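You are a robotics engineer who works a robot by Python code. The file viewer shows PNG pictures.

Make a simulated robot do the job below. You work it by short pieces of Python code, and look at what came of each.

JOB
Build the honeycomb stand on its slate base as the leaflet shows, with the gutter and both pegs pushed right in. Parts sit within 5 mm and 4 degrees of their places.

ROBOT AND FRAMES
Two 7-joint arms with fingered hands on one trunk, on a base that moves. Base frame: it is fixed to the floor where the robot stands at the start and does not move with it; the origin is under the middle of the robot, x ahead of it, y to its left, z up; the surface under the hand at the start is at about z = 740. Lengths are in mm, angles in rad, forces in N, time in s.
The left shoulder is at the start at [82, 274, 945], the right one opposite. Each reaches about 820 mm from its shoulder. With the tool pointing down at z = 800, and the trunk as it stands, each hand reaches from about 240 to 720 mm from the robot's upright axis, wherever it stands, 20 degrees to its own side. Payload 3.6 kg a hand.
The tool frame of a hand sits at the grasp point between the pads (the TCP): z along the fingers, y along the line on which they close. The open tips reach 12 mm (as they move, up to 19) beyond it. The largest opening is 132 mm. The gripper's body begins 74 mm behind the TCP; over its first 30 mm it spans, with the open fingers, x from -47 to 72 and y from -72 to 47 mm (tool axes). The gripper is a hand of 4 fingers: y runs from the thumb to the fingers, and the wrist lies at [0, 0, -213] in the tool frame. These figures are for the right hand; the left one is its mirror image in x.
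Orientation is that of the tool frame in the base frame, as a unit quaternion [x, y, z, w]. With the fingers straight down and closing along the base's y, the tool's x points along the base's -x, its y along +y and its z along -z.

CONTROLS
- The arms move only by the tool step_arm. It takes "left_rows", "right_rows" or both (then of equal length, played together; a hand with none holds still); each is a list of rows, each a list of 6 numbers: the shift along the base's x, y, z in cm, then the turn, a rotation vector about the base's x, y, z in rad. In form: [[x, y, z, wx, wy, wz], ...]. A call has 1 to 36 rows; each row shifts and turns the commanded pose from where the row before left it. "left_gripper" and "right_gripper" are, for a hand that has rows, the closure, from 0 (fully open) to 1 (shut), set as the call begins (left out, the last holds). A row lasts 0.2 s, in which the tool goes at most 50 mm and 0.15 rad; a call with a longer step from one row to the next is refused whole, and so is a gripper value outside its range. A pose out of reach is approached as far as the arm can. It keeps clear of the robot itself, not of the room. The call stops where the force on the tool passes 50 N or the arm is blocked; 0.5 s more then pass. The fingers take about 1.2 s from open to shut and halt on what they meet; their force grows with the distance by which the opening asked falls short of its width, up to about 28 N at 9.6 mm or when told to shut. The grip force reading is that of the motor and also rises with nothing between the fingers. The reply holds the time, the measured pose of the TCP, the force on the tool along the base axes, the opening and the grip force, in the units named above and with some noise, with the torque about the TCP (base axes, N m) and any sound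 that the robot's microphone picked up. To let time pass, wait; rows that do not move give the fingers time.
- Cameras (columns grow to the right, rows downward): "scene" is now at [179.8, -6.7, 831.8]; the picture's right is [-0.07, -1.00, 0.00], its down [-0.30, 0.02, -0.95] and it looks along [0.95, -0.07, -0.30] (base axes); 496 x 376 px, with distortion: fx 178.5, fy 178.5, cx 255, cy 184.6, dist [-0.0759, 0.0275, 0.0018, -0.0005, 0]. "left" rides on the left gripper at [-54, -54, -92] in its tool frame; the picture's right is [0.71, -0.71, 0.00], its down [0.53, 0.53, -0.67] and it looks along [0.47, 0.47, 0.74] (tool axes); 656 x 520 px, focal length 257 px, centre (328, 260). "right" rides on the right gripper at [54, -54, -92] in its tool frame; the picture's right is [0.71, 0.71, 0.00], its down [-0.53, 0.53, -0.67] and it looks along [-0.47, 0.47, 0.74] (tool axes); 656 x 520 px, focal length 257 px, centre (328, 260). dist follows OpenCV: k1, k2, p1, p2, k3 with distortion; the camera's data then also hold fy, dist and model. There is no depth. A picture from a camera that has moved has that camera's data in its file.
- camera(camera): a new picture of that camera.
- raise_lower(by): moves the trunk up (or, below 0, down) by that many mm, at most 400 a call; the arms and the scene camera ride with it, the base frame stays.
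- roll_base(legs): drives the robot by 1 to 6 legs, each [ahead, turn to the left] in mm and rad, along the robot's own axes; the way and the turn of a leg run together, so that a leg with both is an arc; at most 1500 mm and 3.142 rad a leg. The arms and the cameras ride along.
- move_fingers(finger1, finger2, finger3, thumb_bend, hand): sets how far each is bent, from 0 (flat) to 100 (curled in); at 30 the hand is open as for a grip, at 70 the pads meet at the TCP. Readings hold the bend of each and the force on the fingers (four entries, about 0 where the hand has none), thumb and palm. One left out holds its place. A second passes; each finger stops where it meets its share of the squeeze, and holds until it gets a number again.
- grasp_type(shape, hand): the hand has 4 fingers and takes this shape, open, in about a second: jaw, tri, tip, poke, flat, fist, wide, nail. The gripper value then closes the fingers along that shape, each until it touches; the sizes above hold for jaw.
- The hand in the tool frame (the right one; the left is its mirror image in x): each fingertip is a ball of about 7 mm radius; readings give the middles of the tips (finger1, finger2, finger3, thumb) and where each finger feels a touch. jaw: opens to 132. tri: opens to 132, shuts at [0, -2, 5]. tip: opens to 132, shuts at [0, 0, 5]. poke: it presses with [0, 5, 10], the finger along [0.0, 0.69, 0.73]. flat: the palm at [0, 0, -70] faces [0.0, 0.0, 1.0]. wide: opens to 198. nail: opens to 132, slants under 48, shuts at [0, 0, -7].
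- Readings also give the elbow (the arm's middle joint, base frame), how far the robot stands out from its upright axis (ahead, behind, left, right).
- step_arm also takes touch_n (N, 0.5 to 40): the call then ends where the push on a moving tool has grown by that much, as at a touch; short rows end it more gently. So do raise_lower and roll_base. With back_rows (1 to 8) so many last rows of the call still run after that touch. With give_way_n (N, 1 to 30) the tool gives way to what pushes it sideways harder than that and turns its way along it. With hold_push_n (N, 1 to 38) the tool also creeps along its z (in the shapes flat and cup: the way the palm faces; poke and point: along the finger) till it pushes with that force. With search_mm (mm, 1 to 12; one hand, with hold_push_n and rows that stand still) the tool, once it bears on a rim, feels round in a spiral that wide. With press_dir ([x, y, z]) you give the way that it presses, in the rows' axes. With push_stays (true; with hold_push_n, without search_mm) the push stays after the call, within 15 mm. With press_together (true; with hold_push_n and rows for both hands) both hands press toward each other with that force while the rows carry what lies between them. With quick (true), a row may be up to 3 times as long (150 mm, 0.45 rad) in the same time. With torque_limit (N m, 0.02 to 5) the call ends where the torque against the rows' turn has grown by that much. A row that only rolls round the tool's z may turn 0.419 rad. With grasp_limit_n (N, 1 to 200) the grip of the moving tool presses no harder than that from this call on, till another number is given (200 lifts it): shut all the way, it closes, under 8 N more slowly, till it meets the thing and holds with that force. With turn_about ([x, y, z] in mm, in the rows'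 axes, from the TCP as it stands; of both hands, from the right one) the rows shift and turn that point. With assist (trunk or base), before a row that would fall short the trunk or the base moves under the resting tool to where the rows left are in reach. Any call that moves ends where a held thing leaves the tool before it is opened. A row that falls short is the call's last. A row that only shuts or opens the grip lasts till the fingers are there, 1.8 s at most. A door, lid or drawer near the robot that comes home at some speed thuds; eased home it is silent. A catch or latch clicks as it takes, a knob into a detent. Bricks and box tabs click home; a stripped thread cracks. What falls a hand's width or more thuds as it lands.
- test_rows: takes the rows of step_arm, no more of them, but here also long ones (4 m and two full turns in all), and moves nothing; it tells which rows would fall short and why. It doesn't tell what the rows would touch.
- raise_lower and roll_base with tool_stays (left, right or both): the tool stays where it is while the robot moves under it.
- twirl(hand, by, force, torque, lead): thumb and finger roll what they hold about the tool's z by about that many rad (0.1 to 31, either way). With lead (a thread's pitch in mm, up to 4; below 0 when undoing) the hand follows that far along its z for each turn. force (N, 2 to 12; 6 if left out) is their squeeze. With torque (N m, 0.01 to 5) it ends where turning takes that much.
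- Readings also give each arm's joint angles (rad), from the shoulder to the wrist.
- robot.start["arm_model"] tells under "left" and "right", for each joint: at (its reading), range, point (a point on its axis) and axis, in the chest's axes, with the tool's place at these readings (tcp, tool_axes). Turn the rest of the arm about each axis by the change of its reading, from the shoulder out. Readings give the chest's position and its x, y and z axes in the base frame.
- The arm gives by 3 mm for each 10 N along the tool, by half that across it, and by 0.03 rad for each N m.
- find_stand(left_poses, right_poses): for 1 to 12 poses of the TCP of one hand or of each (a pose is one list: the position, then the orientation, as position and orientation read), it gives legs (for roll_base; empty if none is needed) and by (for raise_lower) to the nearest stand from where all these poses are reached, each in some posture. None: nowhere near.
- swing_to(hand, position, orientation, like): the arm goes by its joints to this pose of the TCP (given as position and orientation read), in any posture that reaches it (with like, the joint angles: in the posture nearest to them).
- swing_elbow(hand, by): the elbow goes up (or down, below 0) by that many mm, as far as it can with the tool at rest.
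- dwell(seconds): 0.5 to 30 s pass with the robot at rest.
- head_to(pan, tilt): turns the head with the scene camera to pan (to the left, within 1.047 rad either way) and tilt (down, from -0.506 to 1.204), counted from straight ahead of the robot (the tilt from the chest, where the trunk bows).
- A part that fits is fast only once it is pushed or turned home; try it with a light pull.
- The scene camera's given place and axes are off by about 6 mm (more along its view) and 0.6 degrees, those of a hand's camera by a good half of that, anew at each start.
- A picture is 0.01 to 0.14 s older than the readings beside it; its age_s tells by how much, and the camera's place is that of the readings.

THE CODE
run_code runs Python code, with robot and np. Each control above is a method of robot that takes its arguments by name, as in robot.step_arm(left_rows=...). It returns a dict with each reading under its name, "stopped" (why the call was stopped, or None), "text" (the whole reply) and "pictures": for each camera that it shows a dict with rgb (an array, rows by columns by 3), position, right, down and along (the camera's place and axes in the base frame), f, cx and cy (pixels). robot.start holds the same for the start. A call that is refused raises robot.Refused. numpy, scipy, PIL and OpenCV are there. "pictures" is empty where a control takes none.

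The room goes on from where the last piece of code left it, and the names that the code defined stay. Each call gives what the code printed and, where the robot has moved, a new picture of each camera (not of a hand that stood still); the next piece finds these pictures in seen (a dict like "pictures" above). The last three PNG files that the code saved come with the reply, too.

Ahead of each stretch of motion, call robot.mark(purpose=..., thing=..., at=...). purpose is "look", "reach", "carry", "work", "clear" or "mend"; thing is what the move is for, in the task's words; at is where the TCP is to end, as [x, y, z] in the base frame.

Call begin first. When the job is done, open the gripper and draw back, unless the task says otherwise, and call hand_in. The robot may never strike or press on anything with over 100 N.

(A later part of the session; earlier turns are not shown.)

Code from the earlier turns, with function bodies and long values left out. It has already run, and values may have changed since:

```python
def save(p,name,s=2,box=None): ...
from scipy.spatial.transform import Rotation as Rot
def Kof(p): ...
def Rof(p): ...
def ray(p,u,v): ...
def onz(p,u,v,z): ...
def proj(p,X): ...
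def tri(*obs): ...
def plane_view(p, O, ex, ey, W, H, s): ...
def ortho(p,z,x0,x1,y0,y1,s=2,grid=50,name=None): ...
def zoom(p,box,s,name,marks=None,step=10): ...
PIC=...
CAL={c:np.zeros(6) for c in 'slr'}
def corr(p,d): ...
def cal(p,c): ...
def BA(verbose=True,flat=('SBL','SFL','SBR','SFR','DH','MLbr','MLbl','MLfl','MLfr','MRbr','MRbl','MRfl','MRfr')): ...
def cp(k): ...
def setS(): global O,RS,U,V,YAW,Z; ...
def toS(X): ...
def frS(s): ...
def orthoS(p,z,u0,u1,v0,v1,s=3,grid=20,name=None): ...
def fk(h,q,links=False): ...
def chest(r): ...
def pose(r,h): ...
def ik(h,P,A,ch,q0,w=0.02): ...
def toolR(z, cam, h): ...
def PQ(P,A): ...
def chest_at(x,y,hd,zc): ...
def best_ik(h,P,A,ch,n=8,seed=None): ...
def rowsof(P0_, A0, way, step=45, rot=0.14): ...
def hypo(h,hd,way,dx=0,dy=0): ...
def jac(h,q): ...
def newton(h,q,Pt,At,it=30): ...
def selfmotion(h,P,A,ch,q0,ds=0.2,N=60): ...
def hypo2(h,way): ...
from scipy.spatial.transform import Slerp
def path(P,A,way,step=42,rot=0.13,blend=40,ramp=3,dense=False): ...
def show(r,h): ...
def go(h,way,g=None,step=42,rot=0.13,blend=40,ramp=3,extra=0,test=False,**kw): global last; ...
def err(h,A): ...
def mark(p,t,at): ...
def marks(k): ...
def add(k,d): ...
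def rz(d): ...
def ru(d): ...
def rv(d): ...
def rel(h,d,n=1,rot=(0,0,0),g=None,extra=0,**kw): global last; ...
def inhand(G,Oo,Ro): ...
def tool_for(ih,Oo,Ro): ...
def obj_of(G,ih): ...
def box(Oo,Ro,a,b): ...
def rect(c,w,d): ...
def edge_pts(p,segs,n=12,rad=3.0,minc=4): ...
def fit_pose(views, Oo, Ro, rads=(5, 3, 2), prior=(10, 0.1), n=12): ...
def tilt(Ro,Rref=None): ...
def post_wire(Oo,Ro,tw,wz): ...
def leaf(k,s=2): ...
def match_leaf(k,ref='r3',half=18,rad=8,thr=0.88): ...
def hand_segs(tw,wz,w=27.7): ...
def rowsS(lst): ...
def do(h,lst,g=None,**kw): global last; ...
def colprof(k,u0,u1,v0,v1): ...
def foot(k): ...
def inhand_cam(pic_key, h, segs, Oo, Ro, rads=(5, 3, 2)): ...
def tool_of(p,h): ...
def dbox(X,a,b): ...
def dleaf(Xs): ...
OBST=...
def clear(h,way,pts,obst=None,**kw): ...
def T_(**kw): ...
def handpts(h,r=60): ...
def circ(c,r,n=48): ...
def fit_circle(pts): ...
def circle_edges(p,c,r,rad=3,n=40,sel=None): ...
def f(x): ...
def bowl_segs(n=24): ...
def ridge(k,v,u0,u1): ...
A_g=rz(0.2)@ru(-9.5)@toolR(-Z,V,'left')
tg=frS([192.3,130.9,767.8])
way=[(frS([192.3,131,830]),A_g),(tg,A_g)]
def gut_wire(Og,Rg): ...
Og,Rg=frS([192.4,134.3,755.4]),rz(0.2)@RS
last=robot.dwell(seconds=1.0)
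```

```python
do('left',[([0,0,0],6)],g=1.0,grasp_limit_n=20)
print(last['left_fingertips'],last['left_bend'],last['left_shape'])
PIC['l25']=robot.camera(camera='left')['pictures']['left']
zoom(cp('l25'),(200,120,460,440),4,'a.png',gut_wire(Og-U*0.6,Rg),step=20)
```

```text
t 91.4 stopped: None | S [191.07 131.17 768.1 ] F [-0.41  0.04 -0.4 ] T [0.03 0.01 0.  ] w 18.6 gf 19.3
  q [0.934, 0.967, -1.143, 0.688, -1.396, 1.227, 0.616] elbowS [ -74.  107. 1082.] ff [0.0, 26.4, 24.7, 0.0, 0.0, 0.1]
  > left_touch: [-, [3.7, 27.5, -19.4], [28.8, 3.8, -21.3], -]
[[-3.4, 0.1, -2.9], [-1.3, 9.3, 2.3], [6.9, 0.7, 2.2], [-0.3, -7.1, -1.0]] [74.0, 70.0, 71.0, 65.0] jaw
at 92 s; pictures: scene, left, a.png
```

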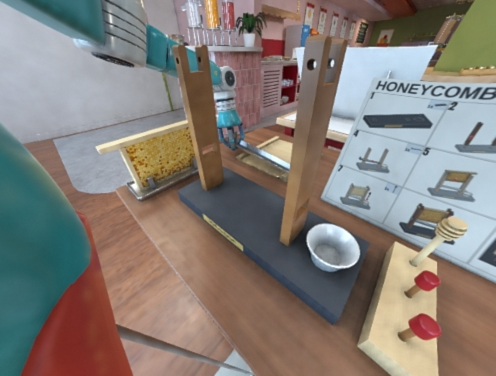

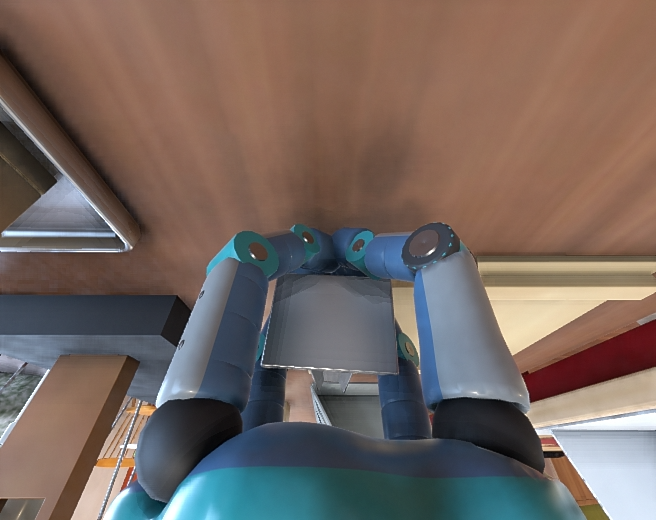

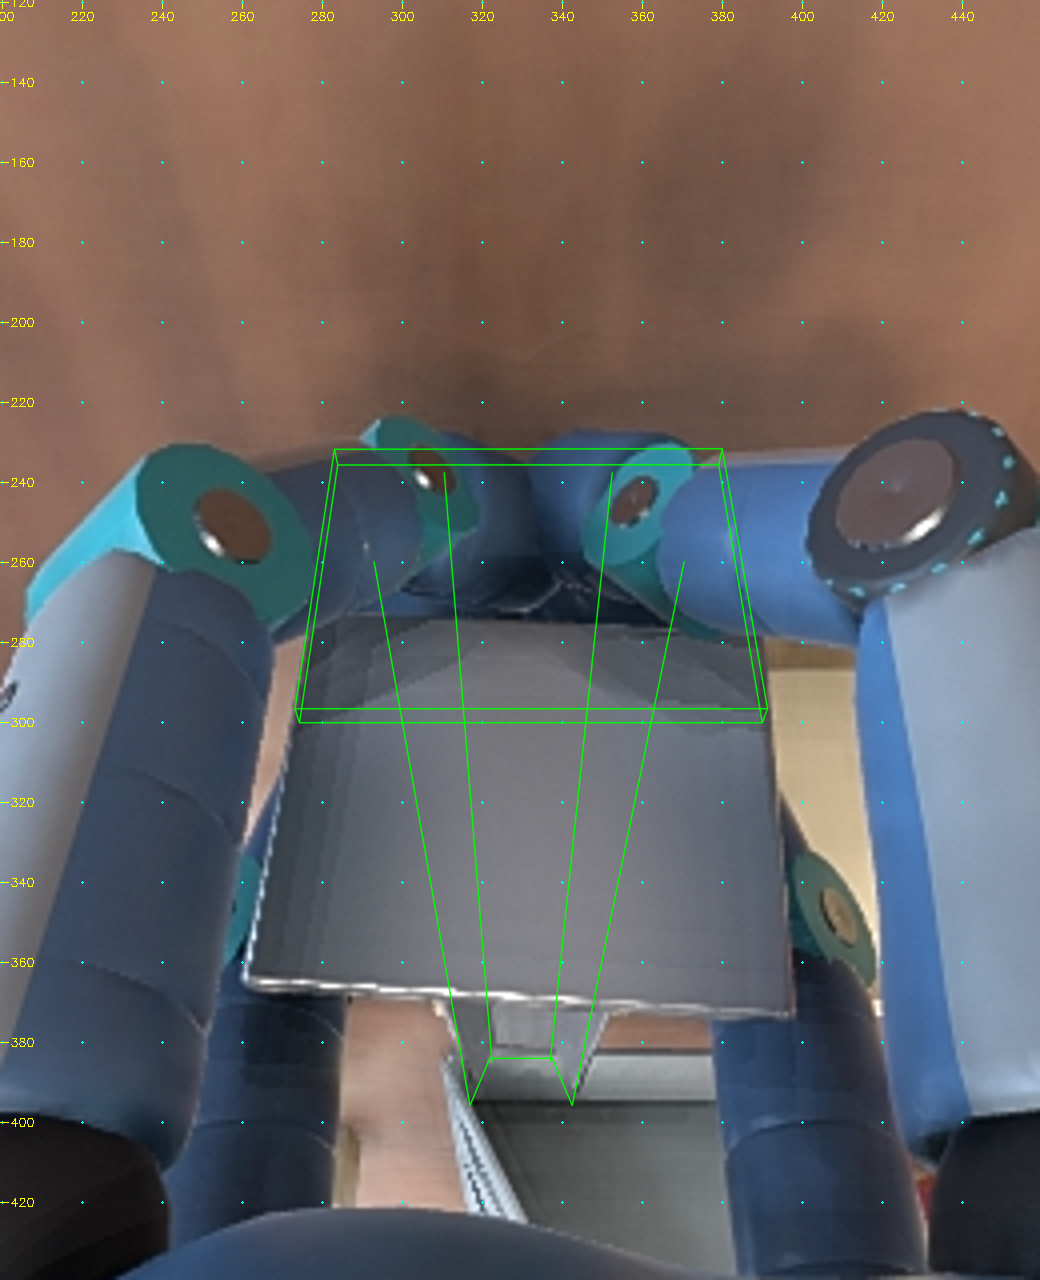

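```python
mark('mend','the gutter',pose(last,'left')[0])
do('left',[([0,0,-3],2),([0,0,0],1)],g=0.8)
do('left',[([0,0,0],1)],g=0.64)
do('left',[([0,0,3],2)],g=0.45)
print(last['left_fingertips'])
PIC['l26']=robot.camera(camera='left')['pictures']['left']
zoom(cp('l26'),(200,120,460,440),4,'a.png',gut_wire(Og-U*0.6,Rg),step=20)
def cam_in_tool(h):
    s=-1 if h=='left' else 1
    Rc=np.array([[0.7071,0.7071*s,0],[-0.5255*s,0.5255,-0.6691],[-0.4731*s,0.4731,0.7431]])
    return corr({'position':np.array([54*s,-54,-92.]),'right':Rc[0],'down':Rc[1],'along':Rc[2],'f':256.7,'cx':328.,'cy':260.},CAL[h[0]])
ct=cam_in_tool('left')
def on_y(uv,y): r_=ray(ct,*uv); return ct['position']+r_*(y-ct['position'][1])/r_[1]
for nm,a,b in (('r73',(163,219),(172,143)),('r59',(152,217),(191,157)),('r45',(174,220),(224,175)),('r18',(236,239),(283,213)),('r4',(258,251),(307,238))): print(nm,on_y(a,-9.5),on_y(b,-8))
```

```text
t 92.8 stopped: None | S [192.09 131.12 766.5 ] F [ 0.47 -0.43 -0.1 ] T [-0.02  0.02  0.01] w 27.4 gf 0.0
  q [0.935, 0.956, -1.143, 0.672, -1.396, 1.225, 0.609] elbowS [ -73.  106. 1079.] ff [0.1, 0.4, 0.3, 0.1, 0.0, 0.0]
  > left_touch: [-, [4.2, 20.1, 2.4], [21.5, 3.6, 3.4], -]
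t 93.8 stopped: None | S [191.57 131.25 766.6 ] F [ 0.31 -0.05 -0.7 ] T [-0.    0.03  0.01] w 47.7 gf 0.0
  q [0.934, 0.96, -1.143, 0.677, -1.396, 1.225, 0.611] elbowS [ -73.  106. 1079.] ff [0.0, 0.1, 0.2, 0.0, 0.0, 0.1]
t 94.7 stopped: None | S [191.65 132.07 768.8 ] F [-0.23  0.17 -0.4 ] T [-0.01 -0.01  0.02] w 72.0 gf 0.0
  q [0.935, 0.969, -1.143, 0.691, -1.396, 1.229, 0.618] elbowS [ -72.  108. 1082.] ff [0.1, 0.0, 0.1, 0.0, 0.0, 0.0]
[[-42.0, -0.1, 5.1], [0.0, 43.2, 6.0], [43.4, 0.6, 5.6], [-0.9, -43.0, 4.6]]
r73 [-59.16  -9.5  -41.55] [-69.09  -8.   -14.04]
r59 [-60.81  -9.5  -42.61] [-63.82  -8.   -14.01]
r45 [-57.52  -9.5  -40.16] [-54.64  -8.   -11.09]
r18 [-44.32  -9.5  -34.62] [-32.65  -8.    -7.57]
r4 [-37.89  -9.5  -33.92] [-20.99  -8.   -11.3 ]
at 95 s; pictures: scene, left, a.png
```

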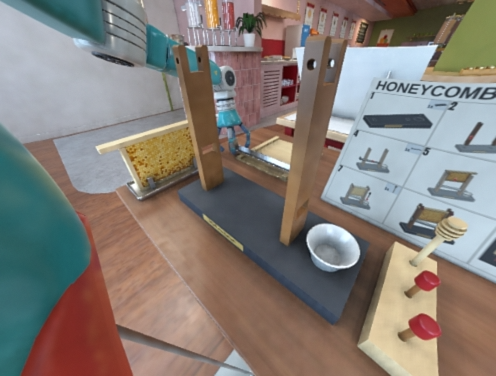

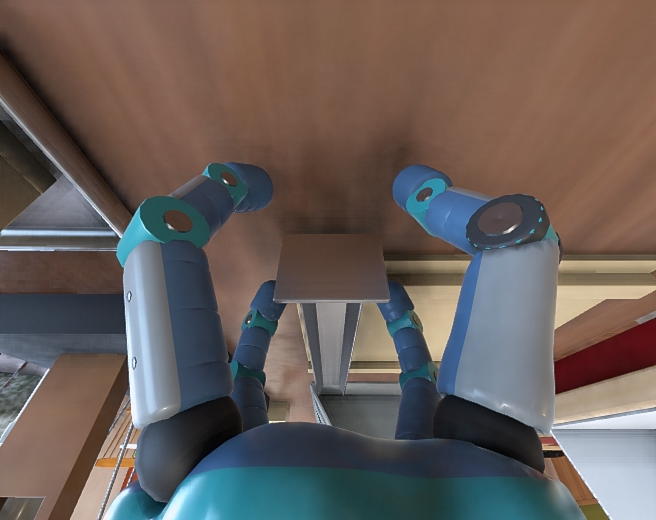

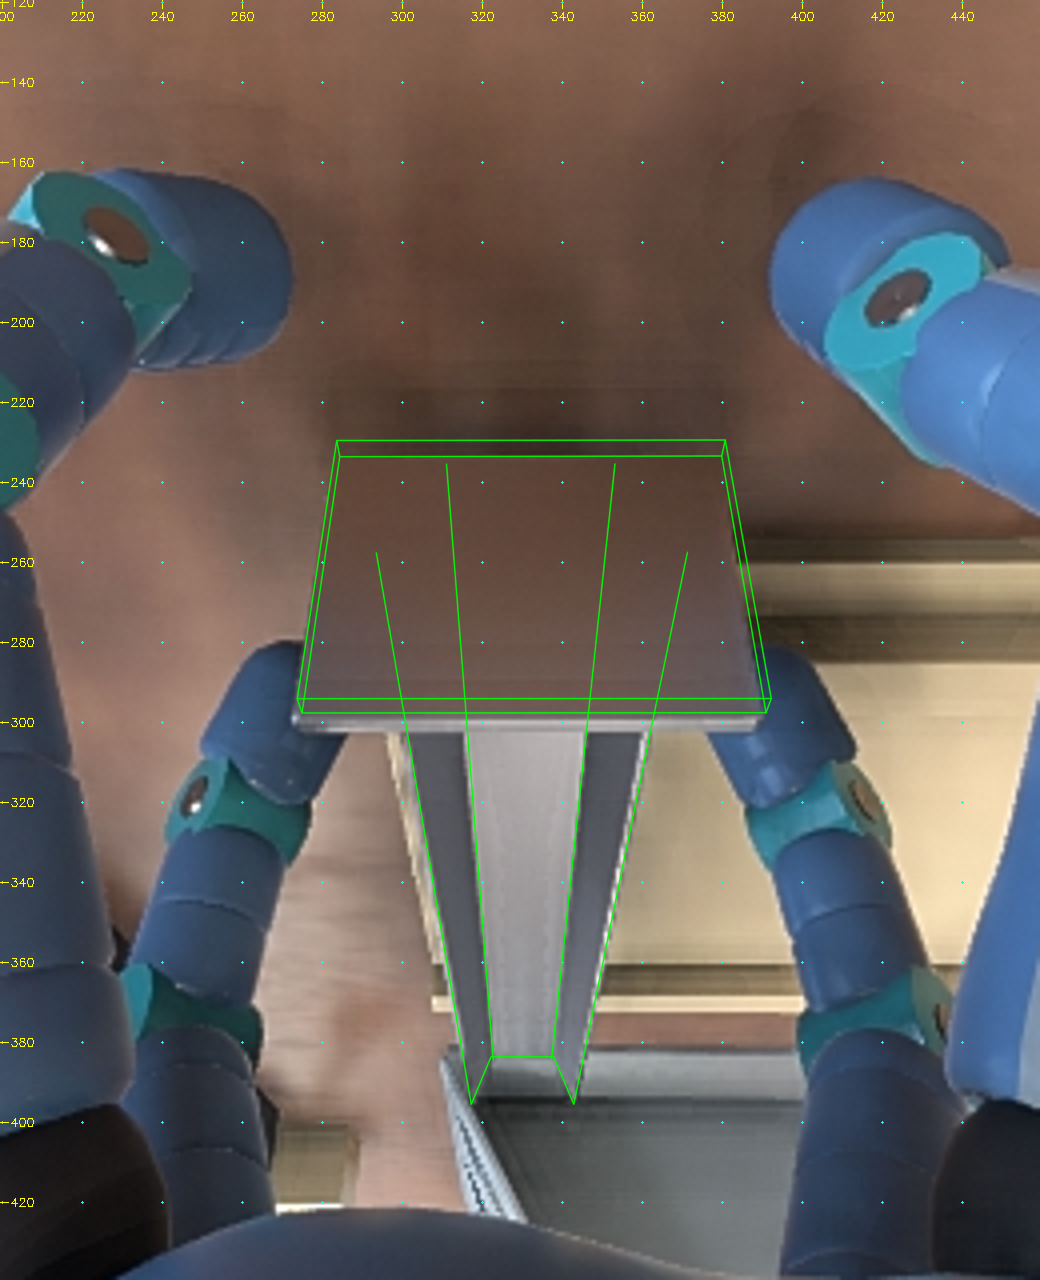

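```python
pl=[toS(onz(cp('l26'),*uv,790.2)) for uv in ((273.3,302),(389.2,302))]; tp=[toS(onz(cp('l26'),*uv,770)) for uv in ((317.6,395),(343.8,395))]; print(pl,tp)
gu=(pl[0][0]+pl[1][0])/2; gv=(pl[0][1]+pl[1][1])/2; gyaw=np.degrees(((tp[0][0]+tp[1][0])/2-gu)/295); print(gu,gv,gyaw)
Og,Rg=frS([gu,gv,755.4]),rz(gyaw)@RS
a_t=22
A_g=rz(gyaw)@ru(-a_t)@toolR(-Z,V+U,'left'); print(A_g.T@RS)
ctr=frS([gu,gv-10.5,755.4+13.0]); tg=ctr-A_g[:,2]*5.2; print(toS(tg))
P,A=pose(last,'left')
Am=Slerp([0,1],Rot.from_matrix([A,A_g]))(0.6).as_matrix()
way=[(P+Z*24+V*2,A),(tg+Z*26+V*2,A_g),(tg,A_g)]
kw=dict(step=14,rot=0.12,blend=6)
_,pos,ro=path(P,A,way,dense=True,**kw)
def finger_pts(r):
    kn=np.array([np.interp(r,[4,18,45,59,73],[38,44.3,57.5,60.8,59.2]),np.interp(r,[4,18,45,59,73],[-34,-34.6,-40.2,-42.6,-41.6])])
    dj=np.array([np.interp(r,[4,18,45,59,73],[21,32.7,54.6,63.8,69.1]),np.interp(r,[4,18,45,59,73],[-7,-7.6,-11.1,-14,-14])])
    ch=[np.array([r,5.]),dj,kn,np.array([37,-72.])]; rad=[7,8.5,10,11]; out=[]
    for i in range(3):
        for t in np.linspace(0,1,5): out.append(np.r_[ch[i]*(1-t)+ch[i+1]*t,rad[i]*(1-t)+rad[i+1]*t])
    return np.array(out)
def hand_spheres(h,rs):
    s=-1 if h=='left' else 1; out=[]
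    for e,r_ in zip(([s,0],[0,1],[-s,0],[0,-1]),rs):
        for a,z,rad in finger_pts(r_): out.append([e[0]*a,e[1]*a,z,rad])
    for a in np.arange(16)*np.pi/8:
        for z,rad in ((-82,38),(-100,38),(-125,36),(-150,32),(-180,35),(-213,45),(-245,35)): out.append([rad*np.cos(a),rad*np.sin(a),z,10])
    out+=[[60*s,-60,-100,22],[45*s,-45,-115,12]]
    return np.array(out,float)
def clear2(h,way,HS,obst,P=None,A=None,**kw):
    if P is None: P,A=pose(last,h)
    _,pos,ro=path(P,A,way,dense=True,**kw); out={}
    for p_,r_ in zip(pos,ro):
        X=toS(p_+HS[:,:3]@r_.as_matrix().T)
        for k,(a,b) in obst.items(): out[k]=min(out.get(k,1e9),round(float((dbox(X,a,b)-HS[:,3]).min()),1))
    return out
ob={'plate':((gu-23,gv,755),(gu+23,gv+3,790.4)),'rimN':((gu-18,-160,760),(gu-15,gv,770.2)),'rimF':((gu+15,-160,760),(gu+18,gv,770.2)),'table':((-180,-900,700),(440,245,740.8)),'frame':OBST['frame'],'rack':OBST['rack']}
print(clear2('left',way,hand_spheres('left',[38]*4),ob,**kw),clear2('left',way[:2],hand_spheres('left',[43]*4),ob,**kw))
go('left',way,test=True,**kw)
```

```text
[array([167.72, 130.36, 790.2 ]), array([214.71, 130.47, 790.2 ])] [array([ 176.22, -158.91,  770.  ]), array([ 211.27, -158.75,  770.  ])]
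191.21129663637367 130.41531220841958 0.492036006722528
[[ 0.01 -0.93  0.37]
 [-1.   -0.01  0.  ]
 [ 0.   -0.37 -0.93]]
[191.19 121.86 773.22]
{'plate': 7.2, 'rimN': 1.3, 'rimF': 2.4, 'table': 6.6, 'frame': 19.9, 'rack': 21.8} {'plate': 12.1, 'rimN': 4.8, 'rimF': 6.0, 'table': 11.0, 'frame': 17.2, 'rack': 24.5}
13 every row is in reach
at 95 s; pictures: scene
```

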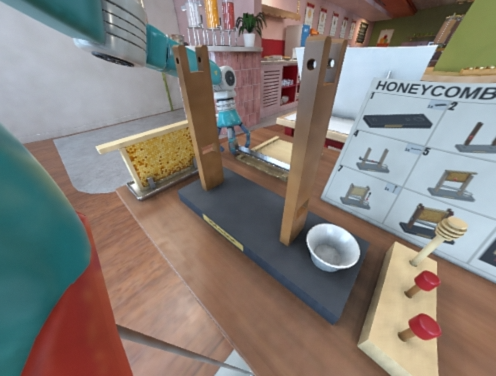

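```python
gv=131.0; Og=frS([gu,gv,755.4])
ctr=frS([gu,gv-10.5,755.4+13.0]); tg=ctr-A_g[:,2]*5.2
way=[(P+Z*24+V*2,A),(tg+Z*26+V*2,A_g),(tg,A_g)]
mark('mend','the gutter',tg)
go('left',way,extra=1,**kw); print(toS(tg),err('left',A_g))
PIC['l27']=robot.camera(camera='left')['pictures']['left']
zoom(cp('l27'),(200,120,560,440),4,'a.png',gut_wire(Og,Rg),step=20)
```

```text
t 98.6 stopped: None | S [190.13 122.03 773.3 ] F [-0.37 -0.26 -0.3 ] T [-0.01  0.01  0.01] w 72.0 gf 0.0
  q [0.993, 0.78, -1.014, 0.185, -1.269, 1.405, -0.529] elbowS [ -40.   60. 1073.] ff [0.0, 0.0, 0.1, 0.0, 0.0, 0.0]
[191.19 122.45 773.22] [-0.08  0.07 -0.  ]
at 99 s; pictures: scene, left, a.png
```

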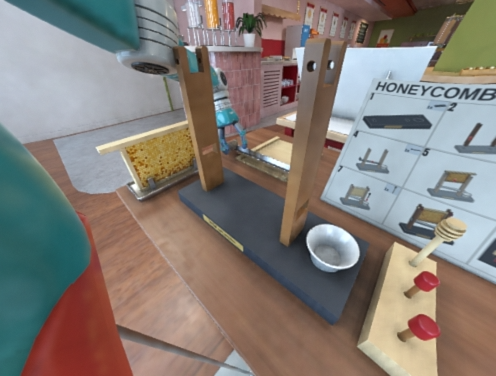

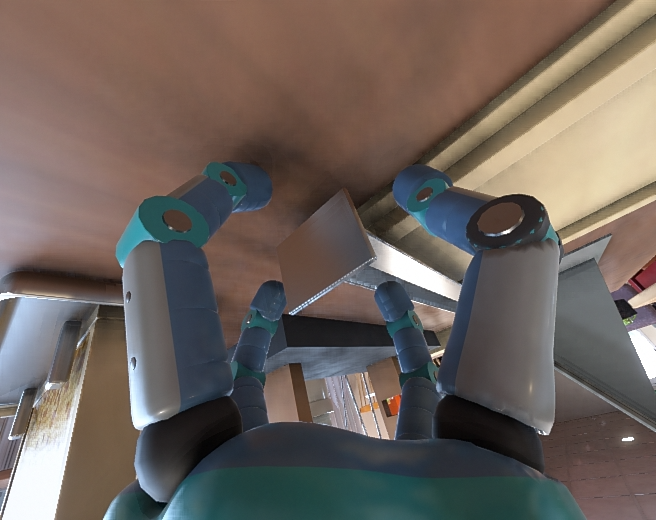

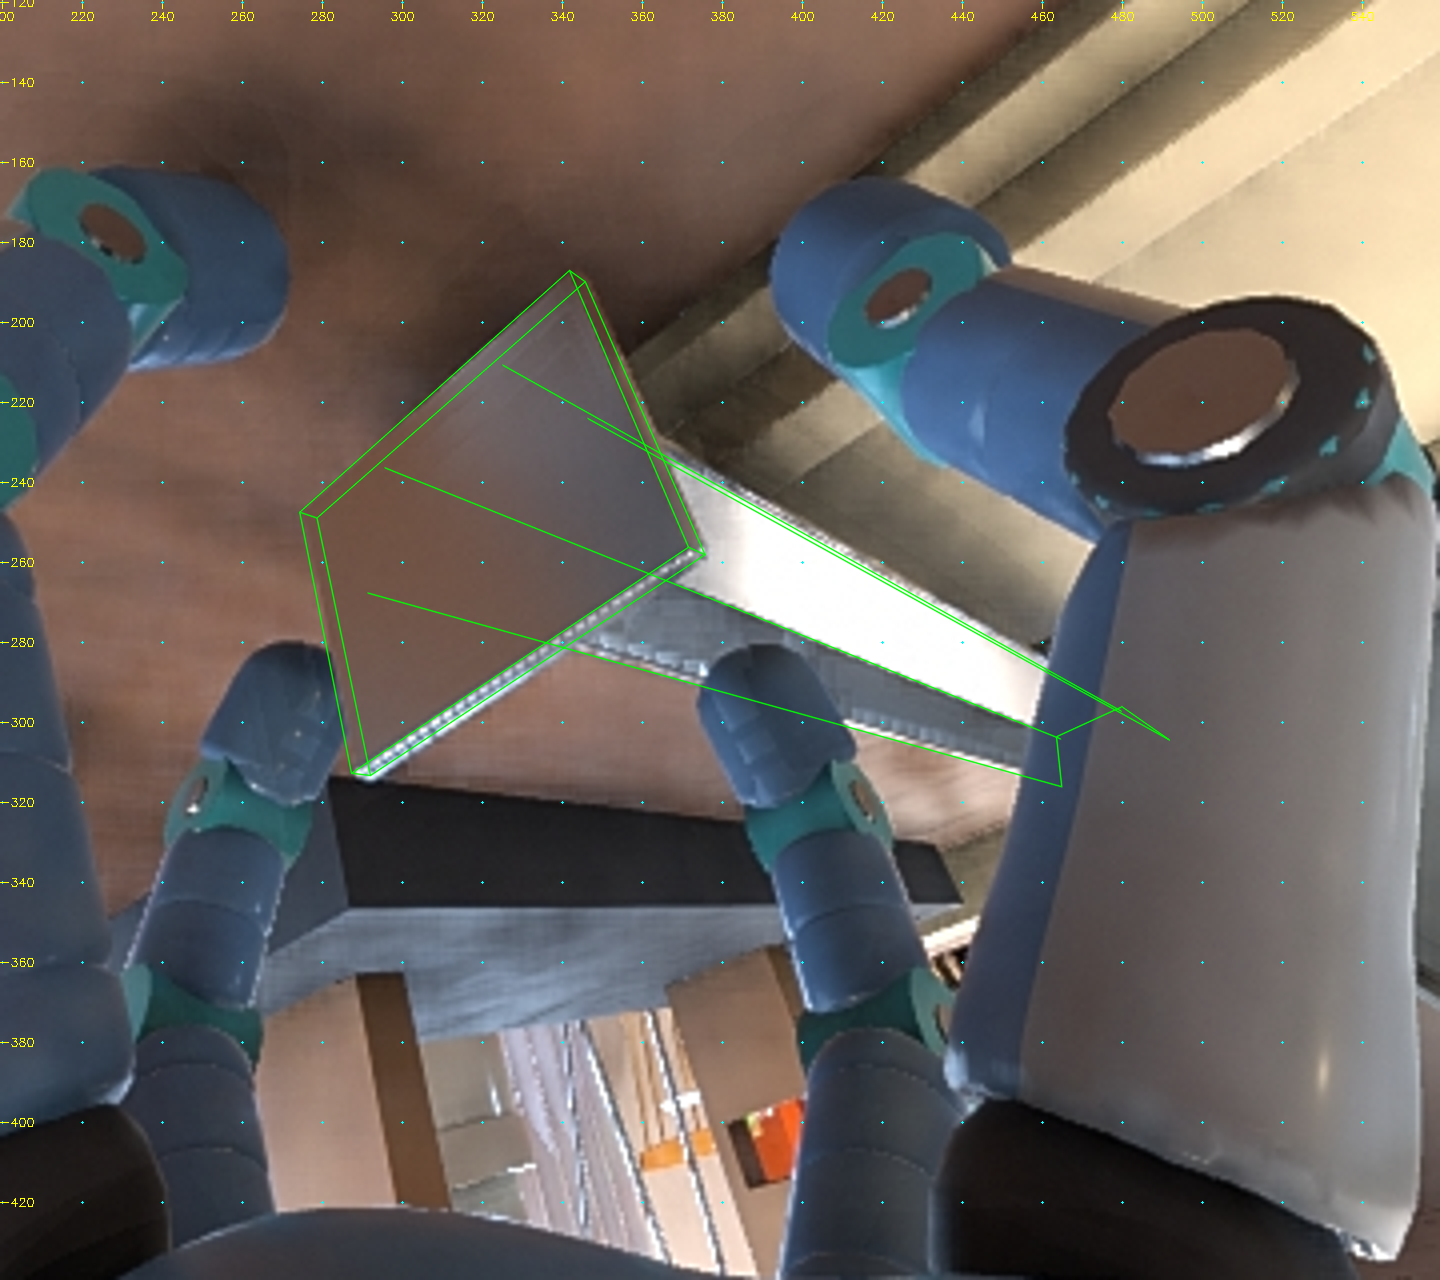

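```python
PIC['s27']=seen['scene']
a=np.hstack([PIC[k]['rgb'][0:200,90:270] for k in ('s22','s27')]); save(a,'a.png',4)
print(cp('s22')['position'],cp('s27')['position'])
sgL=[((-28,9,30),(-28,9,290)),((28,-9,30),(28,-9,300)),((-28,-9,30),(-28,-9,300)),((-28,-9,25),(28,-9,25)),((-13.5,-9,270),(13.5,-9,270)),((-19,-9,108.8),(19,-9,108.8))]
for k in ('s17','s22','s27'):
    O_,R_=fit_pose([(cp(k),sgL)],frS([0,0,749.8]),RS,rads=(2.5,2),prior=(1,0.02)); print(k,toS(O_),tilt(R_))
```

```text
[ 154.45   46.04 1046.41] [ 154.45   46.04 1047.81]
  resid {0: (-0.16, 12), 1: (0.15, 12), 2: (0.01, 12), 3: (0.04, 12), 4: (0.04, 12), 5: (-0.03, 9)}
s17 [ -2.19  -3.24 749.87] [-0.88  0.78  0.53]
  resid {0: (-0.16, 12), 1: (0.08, 12), 2: (0.03, 12), 3: (-0.08, 12), 4: (0.03, 12), 5: (-0.02, 7)}
s22 [ -1.47  -2.26 750.09] [-0.93  0.74  0.71]
  resid {0: (-0.16, 12), 1: (0.1, 12), 2: (0.04, 12), 3: (-0.07, 12), 4: (0.03, 12), 5: (0.98, 2)}
s27 [ -2.39  -4.21 751.25] [-1.7   1.13  0.69]
at 99 s; pictures: a.png
```

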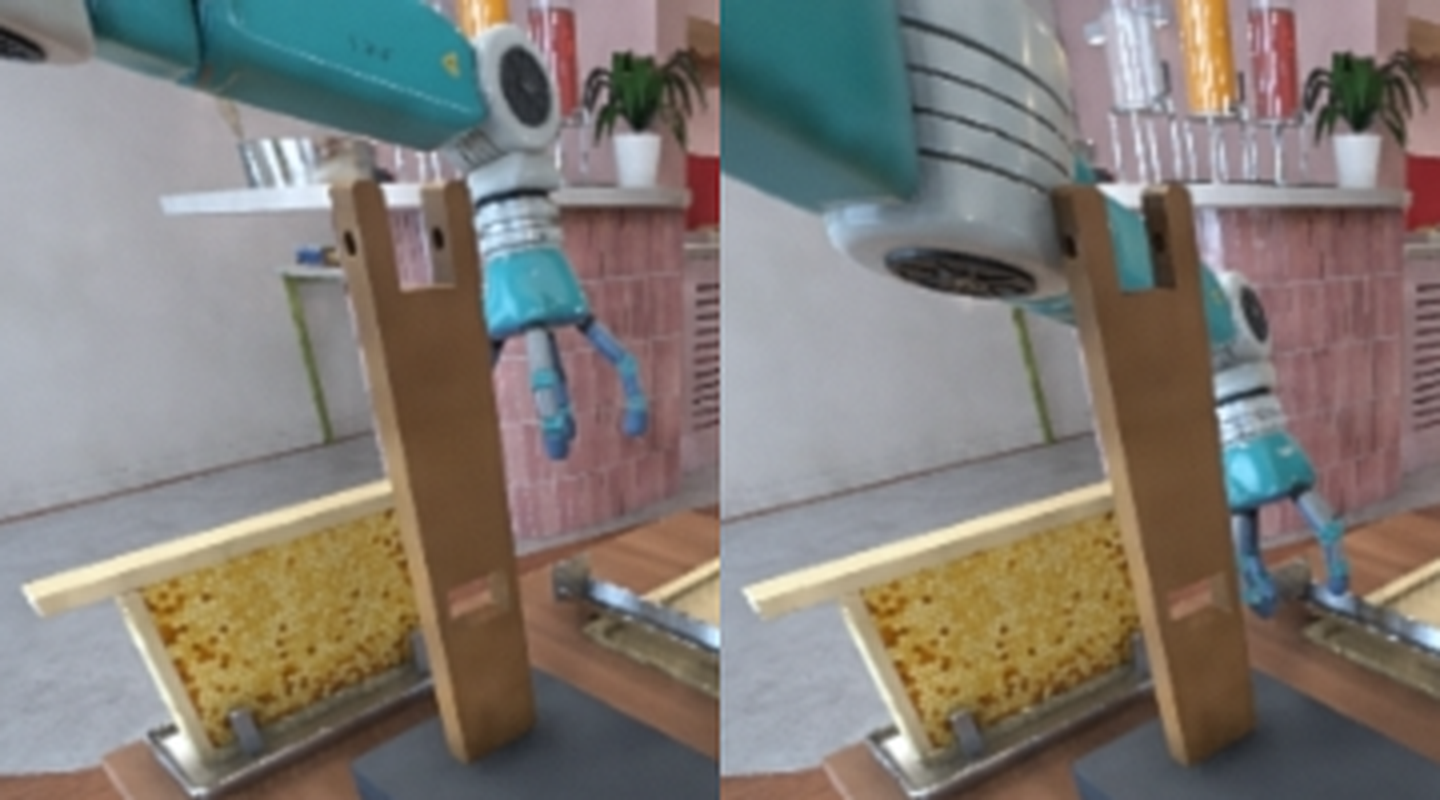

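```python
do('left',[([0,0,0],10)],g=1.0,grasp_limit_n=24)
print(last['left_fingertips'],last['left_bend'],last['left_mean force'])
PIC['l28']=robot.camera(camera='left')['pictures']['left']
zoom(cp('l28'),(200,120,560,440),4,'a.png',gut_wire(Og,Rg),step=20)
```

```text
t 102.3 stopped: None | S [190.88 122.44 772.  ] F [-0.4  -0.06 -0.1 ] T [ 0.14 -0.01 -0.01] w 24.7 gf 20.3
  q [0.993, 0.78, -1.016, 0.185, -1.271, 1.403, -0.527] elbowS [ -42.   59. 1072.] ff [15.0, 14.6, 10.3, 0.0, 15.8, 0.0]
  > left_touch: [[-12.2, -0.2, 3.0], [0.7, 17.0, 3.0], [-6.0, 0.2, -2.2], [0.0, -16.2, 0.4]]
[[-15.2, 0.4, 2.2], [0.0, 20.1, 3.9], [-2.0, 0.0, 0.4], [0.8, -17.7, 3.6]] [67.0, 62.0, 75.0, 62.0] [-0.06, -0.11, 0.17]
at 102 s; pictures: scene, left, a.png
```

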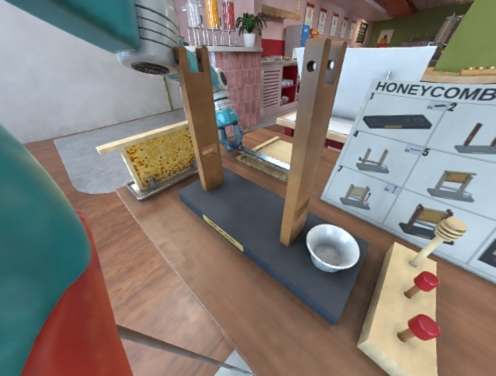

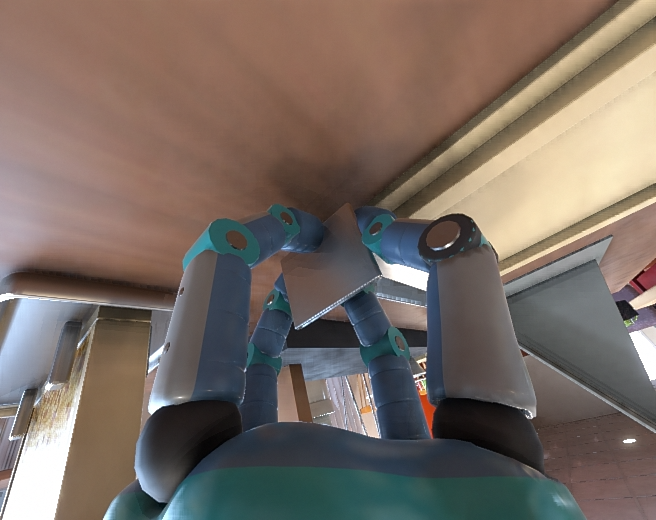

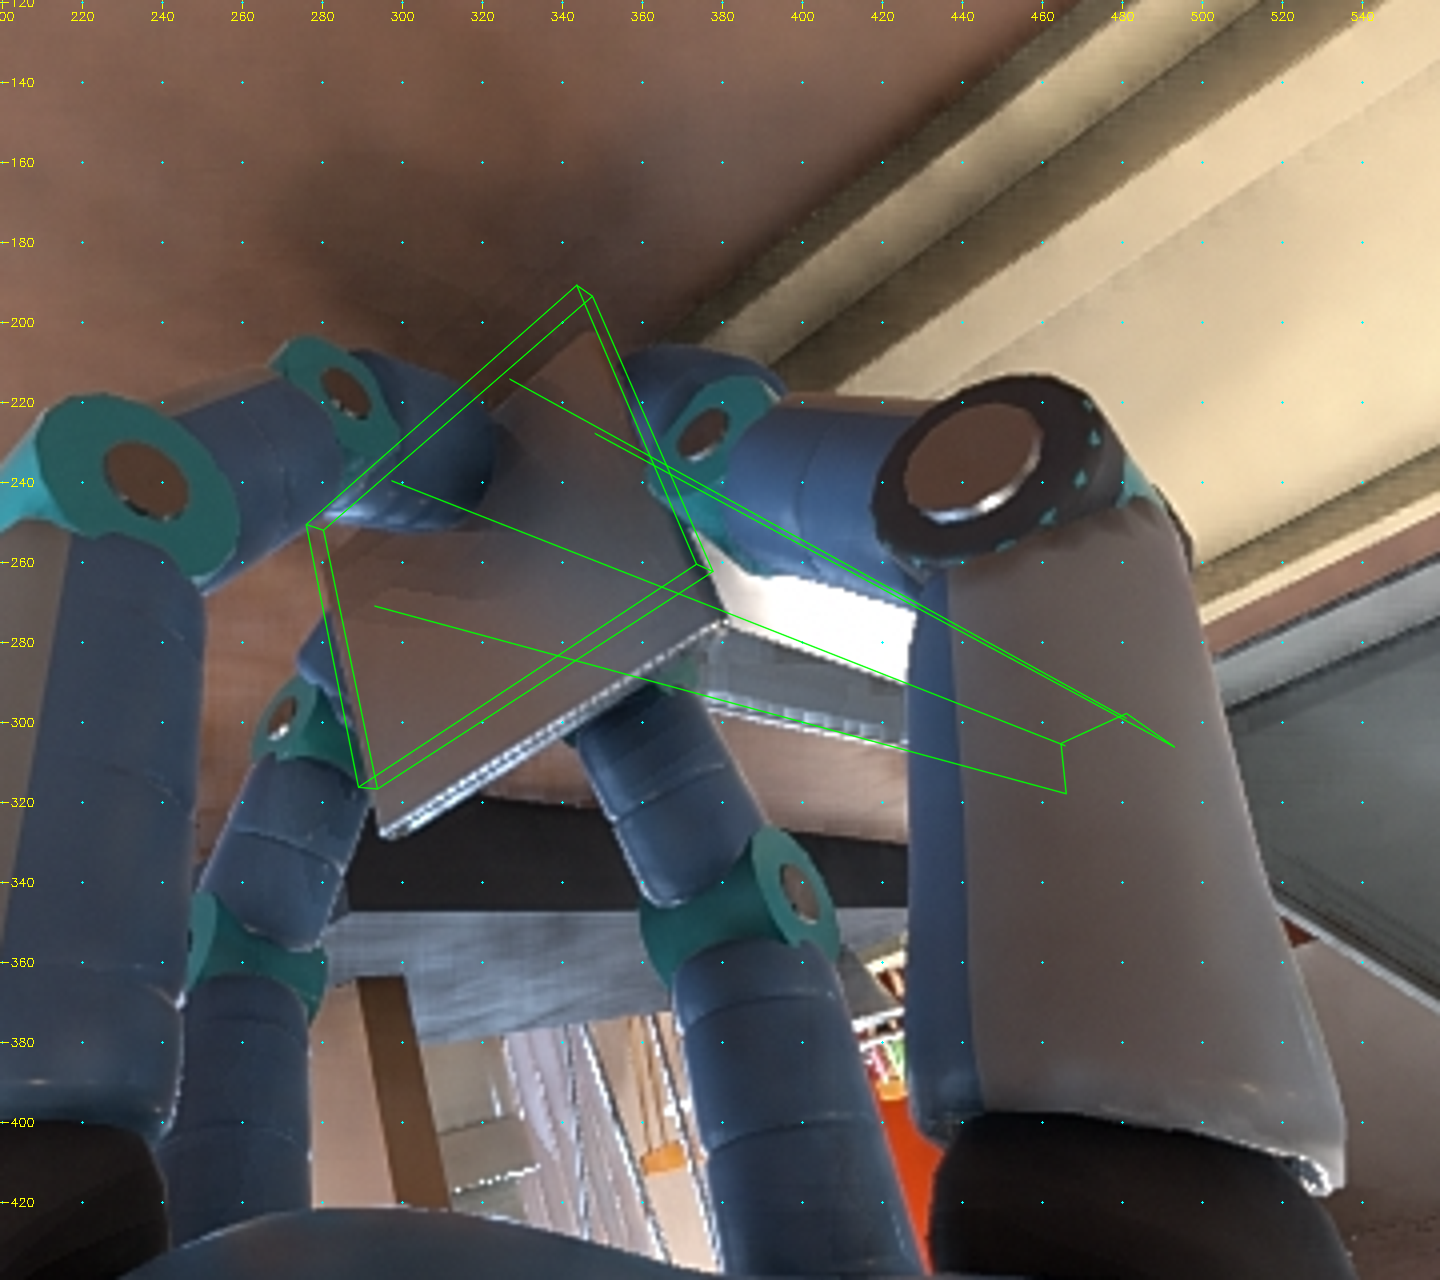

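```python
P,A=pose(last,'left')
mark('carry','the gutter',P+Z*60)
go('left',[(P+Z*60+V*5,A)],step=18,extra=3)
print(last['left_fingertips'],last['left_mean force'])
PIC['l29']=robot.camera(camera='left')['pictures']['left'];PIC['s29']=robot.camera(camera='scene')['pictures']['scene']
IHg=inhand((P,A),Og+Z*5,Rg); Oo,Ro=obj_of(pose(last,'left'),IHg)
zoom(cp('l29'),(200,120,560,440),4,'a.png',gut_wire(Oo,Ro),step=20)
zoom(cp('s29'),(200,80,320,190),10,'b.png',gut_wire(Oo,Ro))
```

```text
t 105.3 stopped: None | S [190.85 127.29 833.3 ] F [ 0.13 -0.18 -1.4 ] T [ 0.15  0.   -0.03] w 24.8 gf 23.8
  q [0.967, 1.031, -1.056, 0.637, -1.211, 1.403, -0.288] elbowS [ -74.  118. 1106.] ff [19.9, 19.4, 14.6, 0.0, 20.9, 0.1]
  > left_touch: [[-10.8, 0.5, 2.6], [1.2, 17.5, 2.1], [-6.4, 0.7, -1.7], [-0.2, -15.7, 1.0]]
[[-15.2, 0.4, 2.2], [0.0, 20.1, 3.9], [-3.3, -0.3, 0.1], [0.8, -17.7, 3.6]] [-0.01, 0.07, -1.36]
at 105 s; pictures: scene, left, a.png, b.png
```

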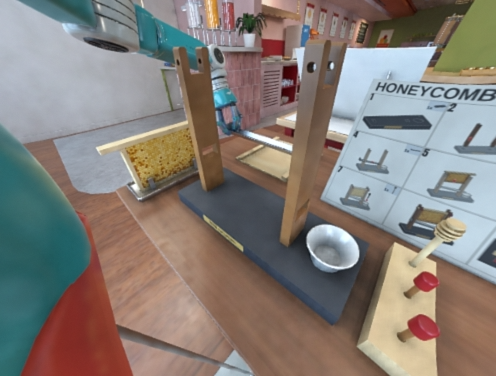

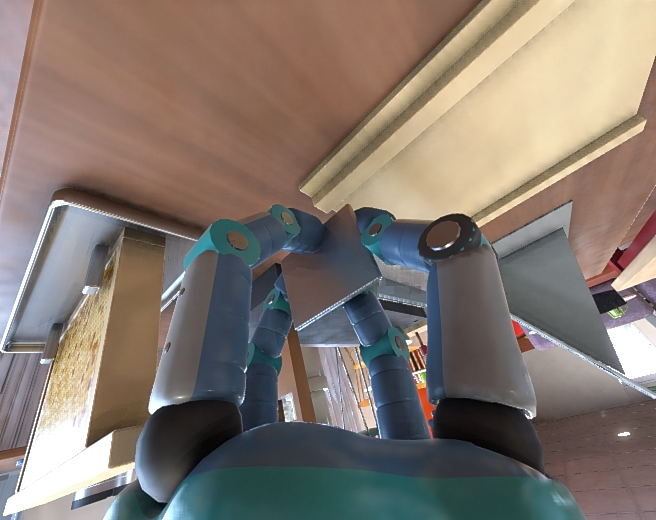

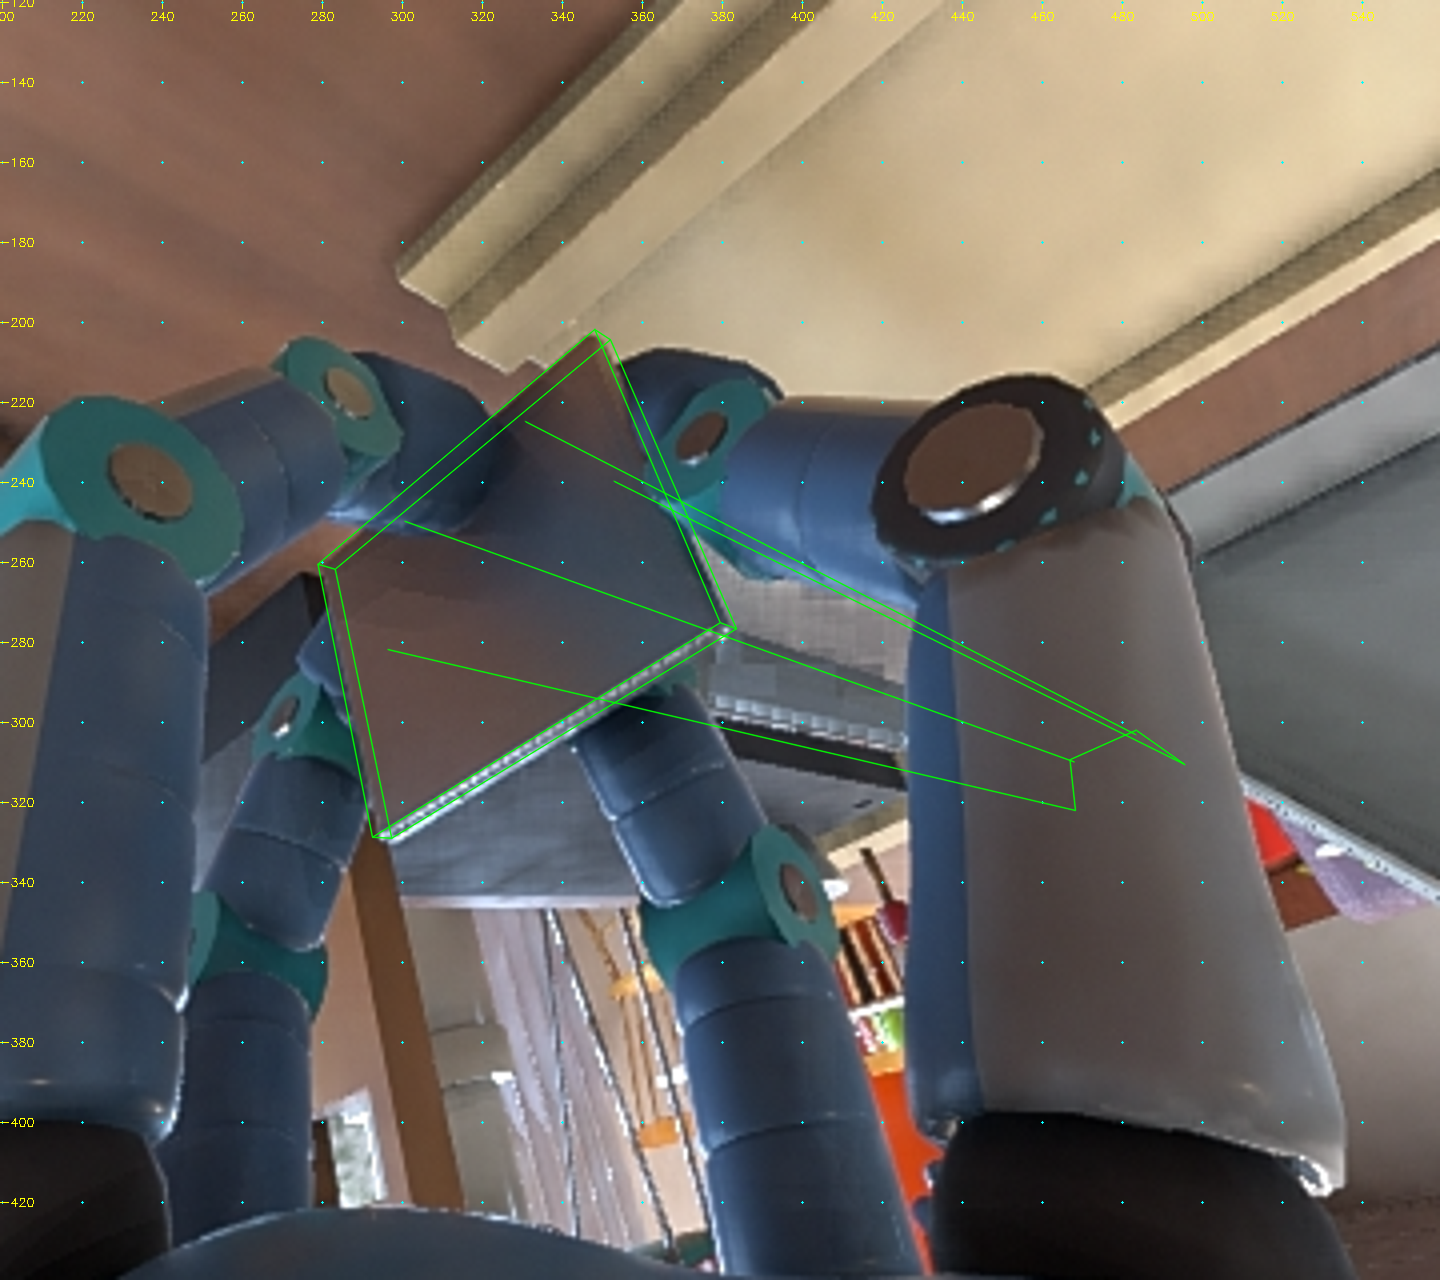

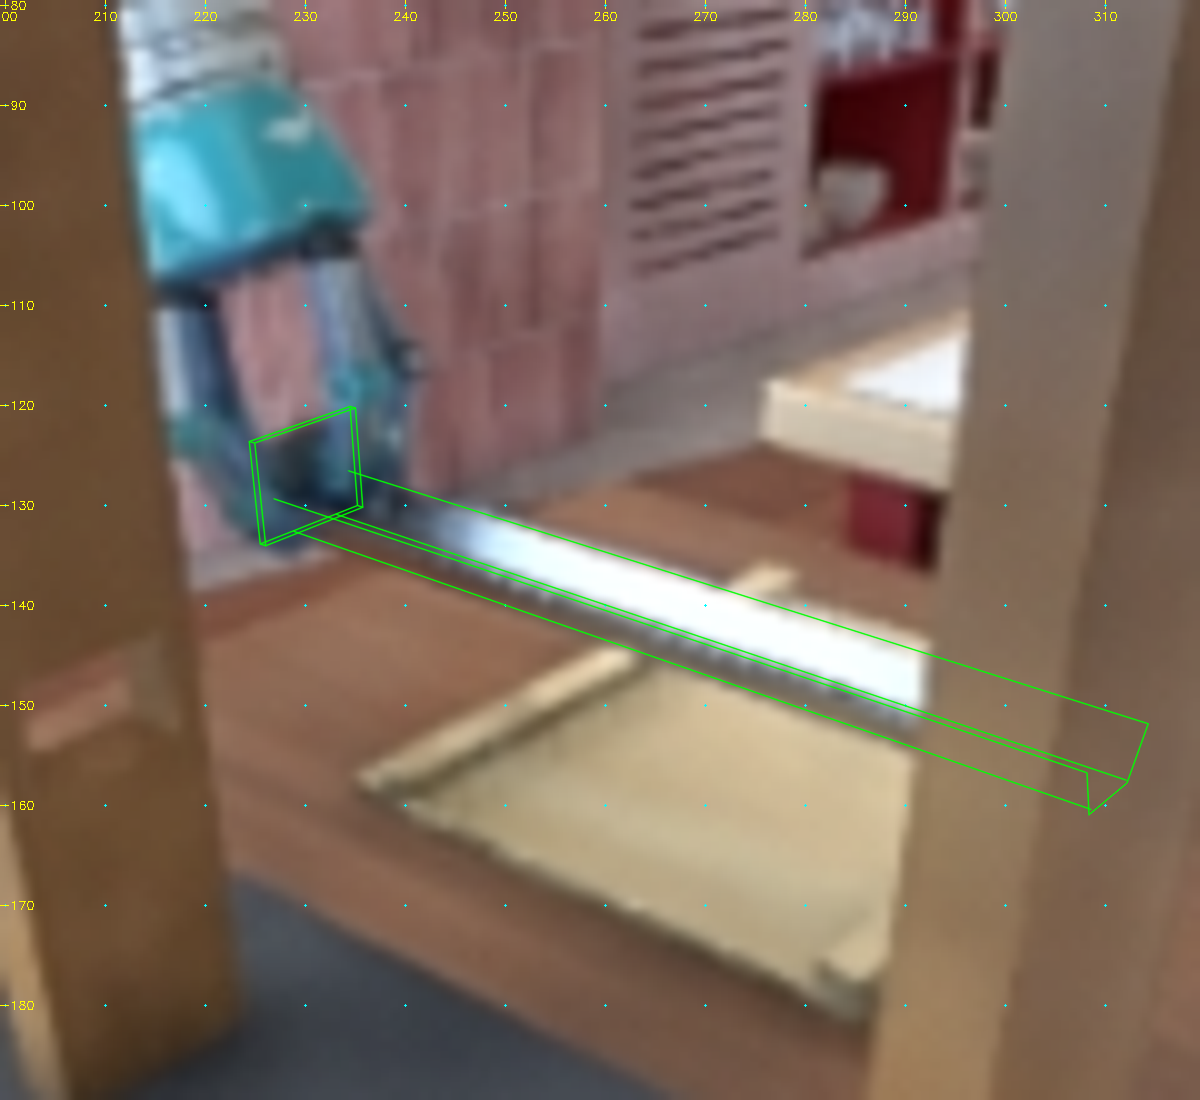

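```python
plate_segs=[((-22.8,2.7,35),(22.8,2.7,35)),((-22.8,2.7,2),(-22.8,2.7,33)),((22.8,2.7,2),(22.8,2.7,33)),((8,2.7,0),(22,2.7,0)),((-22,2.7,0),(-12,2.7,0))]
def gut_fit(views,Oo,Ro,rads=(3,2)): return fit_pose(views,Oo,Ro,rads=rads,prior=(5,0.05))
hand_g=plate_segs[:1]+plate_segs[1:3]+[((-10,-45,1.2),(-10,-130,1.2)),((-17.9,-70,14.2),(-17.9,-140,14.2))]
scene_g=[((17.2,-70,14.7),(17.2,-235,14.7))]
print('on rack (reference):'); O_,R_=gut_fit([(cp('l27'),hand_g),(cp('s27'),scene_g)],Og,Rg); print(toS(O_),tilt(R_))
O8,R8=gut_fit([(cp('l29'),hand_g),(cp('s29'),scene_g)],Oo,Ro,rads=(6,3,2)); print(toS(O8),tilt(R8),toS(O8+R8@[0,-295.3,0]))
zoom(cp('l29'),(260,180,480,350),6,'a.png',gut_wire(O8,R8),step=20)
IHg=inhand(tool_of(PIC['l29'],'left'),O8,R8)
def gut_target(vtip,slope,z9=861.0,u=0.):
    R_=ru(slope)@RS; tip=frS([u,vtip,z9+(vtip+9)*np.tan(np.radians(slope))]); return tool_for(IHg,tip+R_@[0,295.3,0],R_)
Pt,At=gut_target(40,14.5); print(toS(Pt),At[:,2]@RS)
P,A=pose(last,'left')
way=[(frS([185,230,935]),ru(9)@A),(Pt+U*120+Z*22+V*12,At),(Pt+Z*10+V*8,At),(Pt,At)]
gp=np.array([[x,y,z,0] for x in (-18,18) for y in np.linspace(-295,0,30) for z in (0,15)],float); gp[:,:3]=gp[:,:3]@IHg[1].T+IHg[0]
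HSg=np.vstack([gp,hand_spheres('left',[15,19,4,19])])
ob={k:OBST[k] for k in ('frame','postL','postR','slate')}
print(clear2('left',way,HSg,ob,step=32,blend=30))
go('left',way+[gut_target(-160,14.5),gut_target(-235,7,862.4)],test=True,step=100,blend=1,ramp=1)
```

```text
on rack (reference):
  resid {0: (0.0, 12), 1: (-0.02, 12), 2: (1.02, 2), 3: (-0.03, 10), 4: (0.15, 5)}
  resid {0: (-0.02, 12)}
[191.91 130.82 755.6 ] [-0.18 -0.21  0.42]
  resid {0: (0.02, 11), 1: (0.02, 11), 2: (0.05, 7), 3: (-0.21, 9), 4: (0.04, 12)}
  resid {0: (0.06, 12)}
[192.1  136.58 821.85] [ 0.65 -0.24  1.15] [ 198.01 -158.64  818.49]
[ -0.43 315.99 956.68] [-0.   -0.14 -0.99]
{'frame': 12.8, 'postL': 27.5, 'postR': 162.2, 'slate': 100.7}
8 left hand would fall short: row 2, 3 (row 2: the arm is stretched; short by 7.0 mm and 0.0 rad; another posture of the arm reaches the last pose; with assist the robot looks for a place from which the rows are in reach)
at 105 s; pictures: scene, a.png
```

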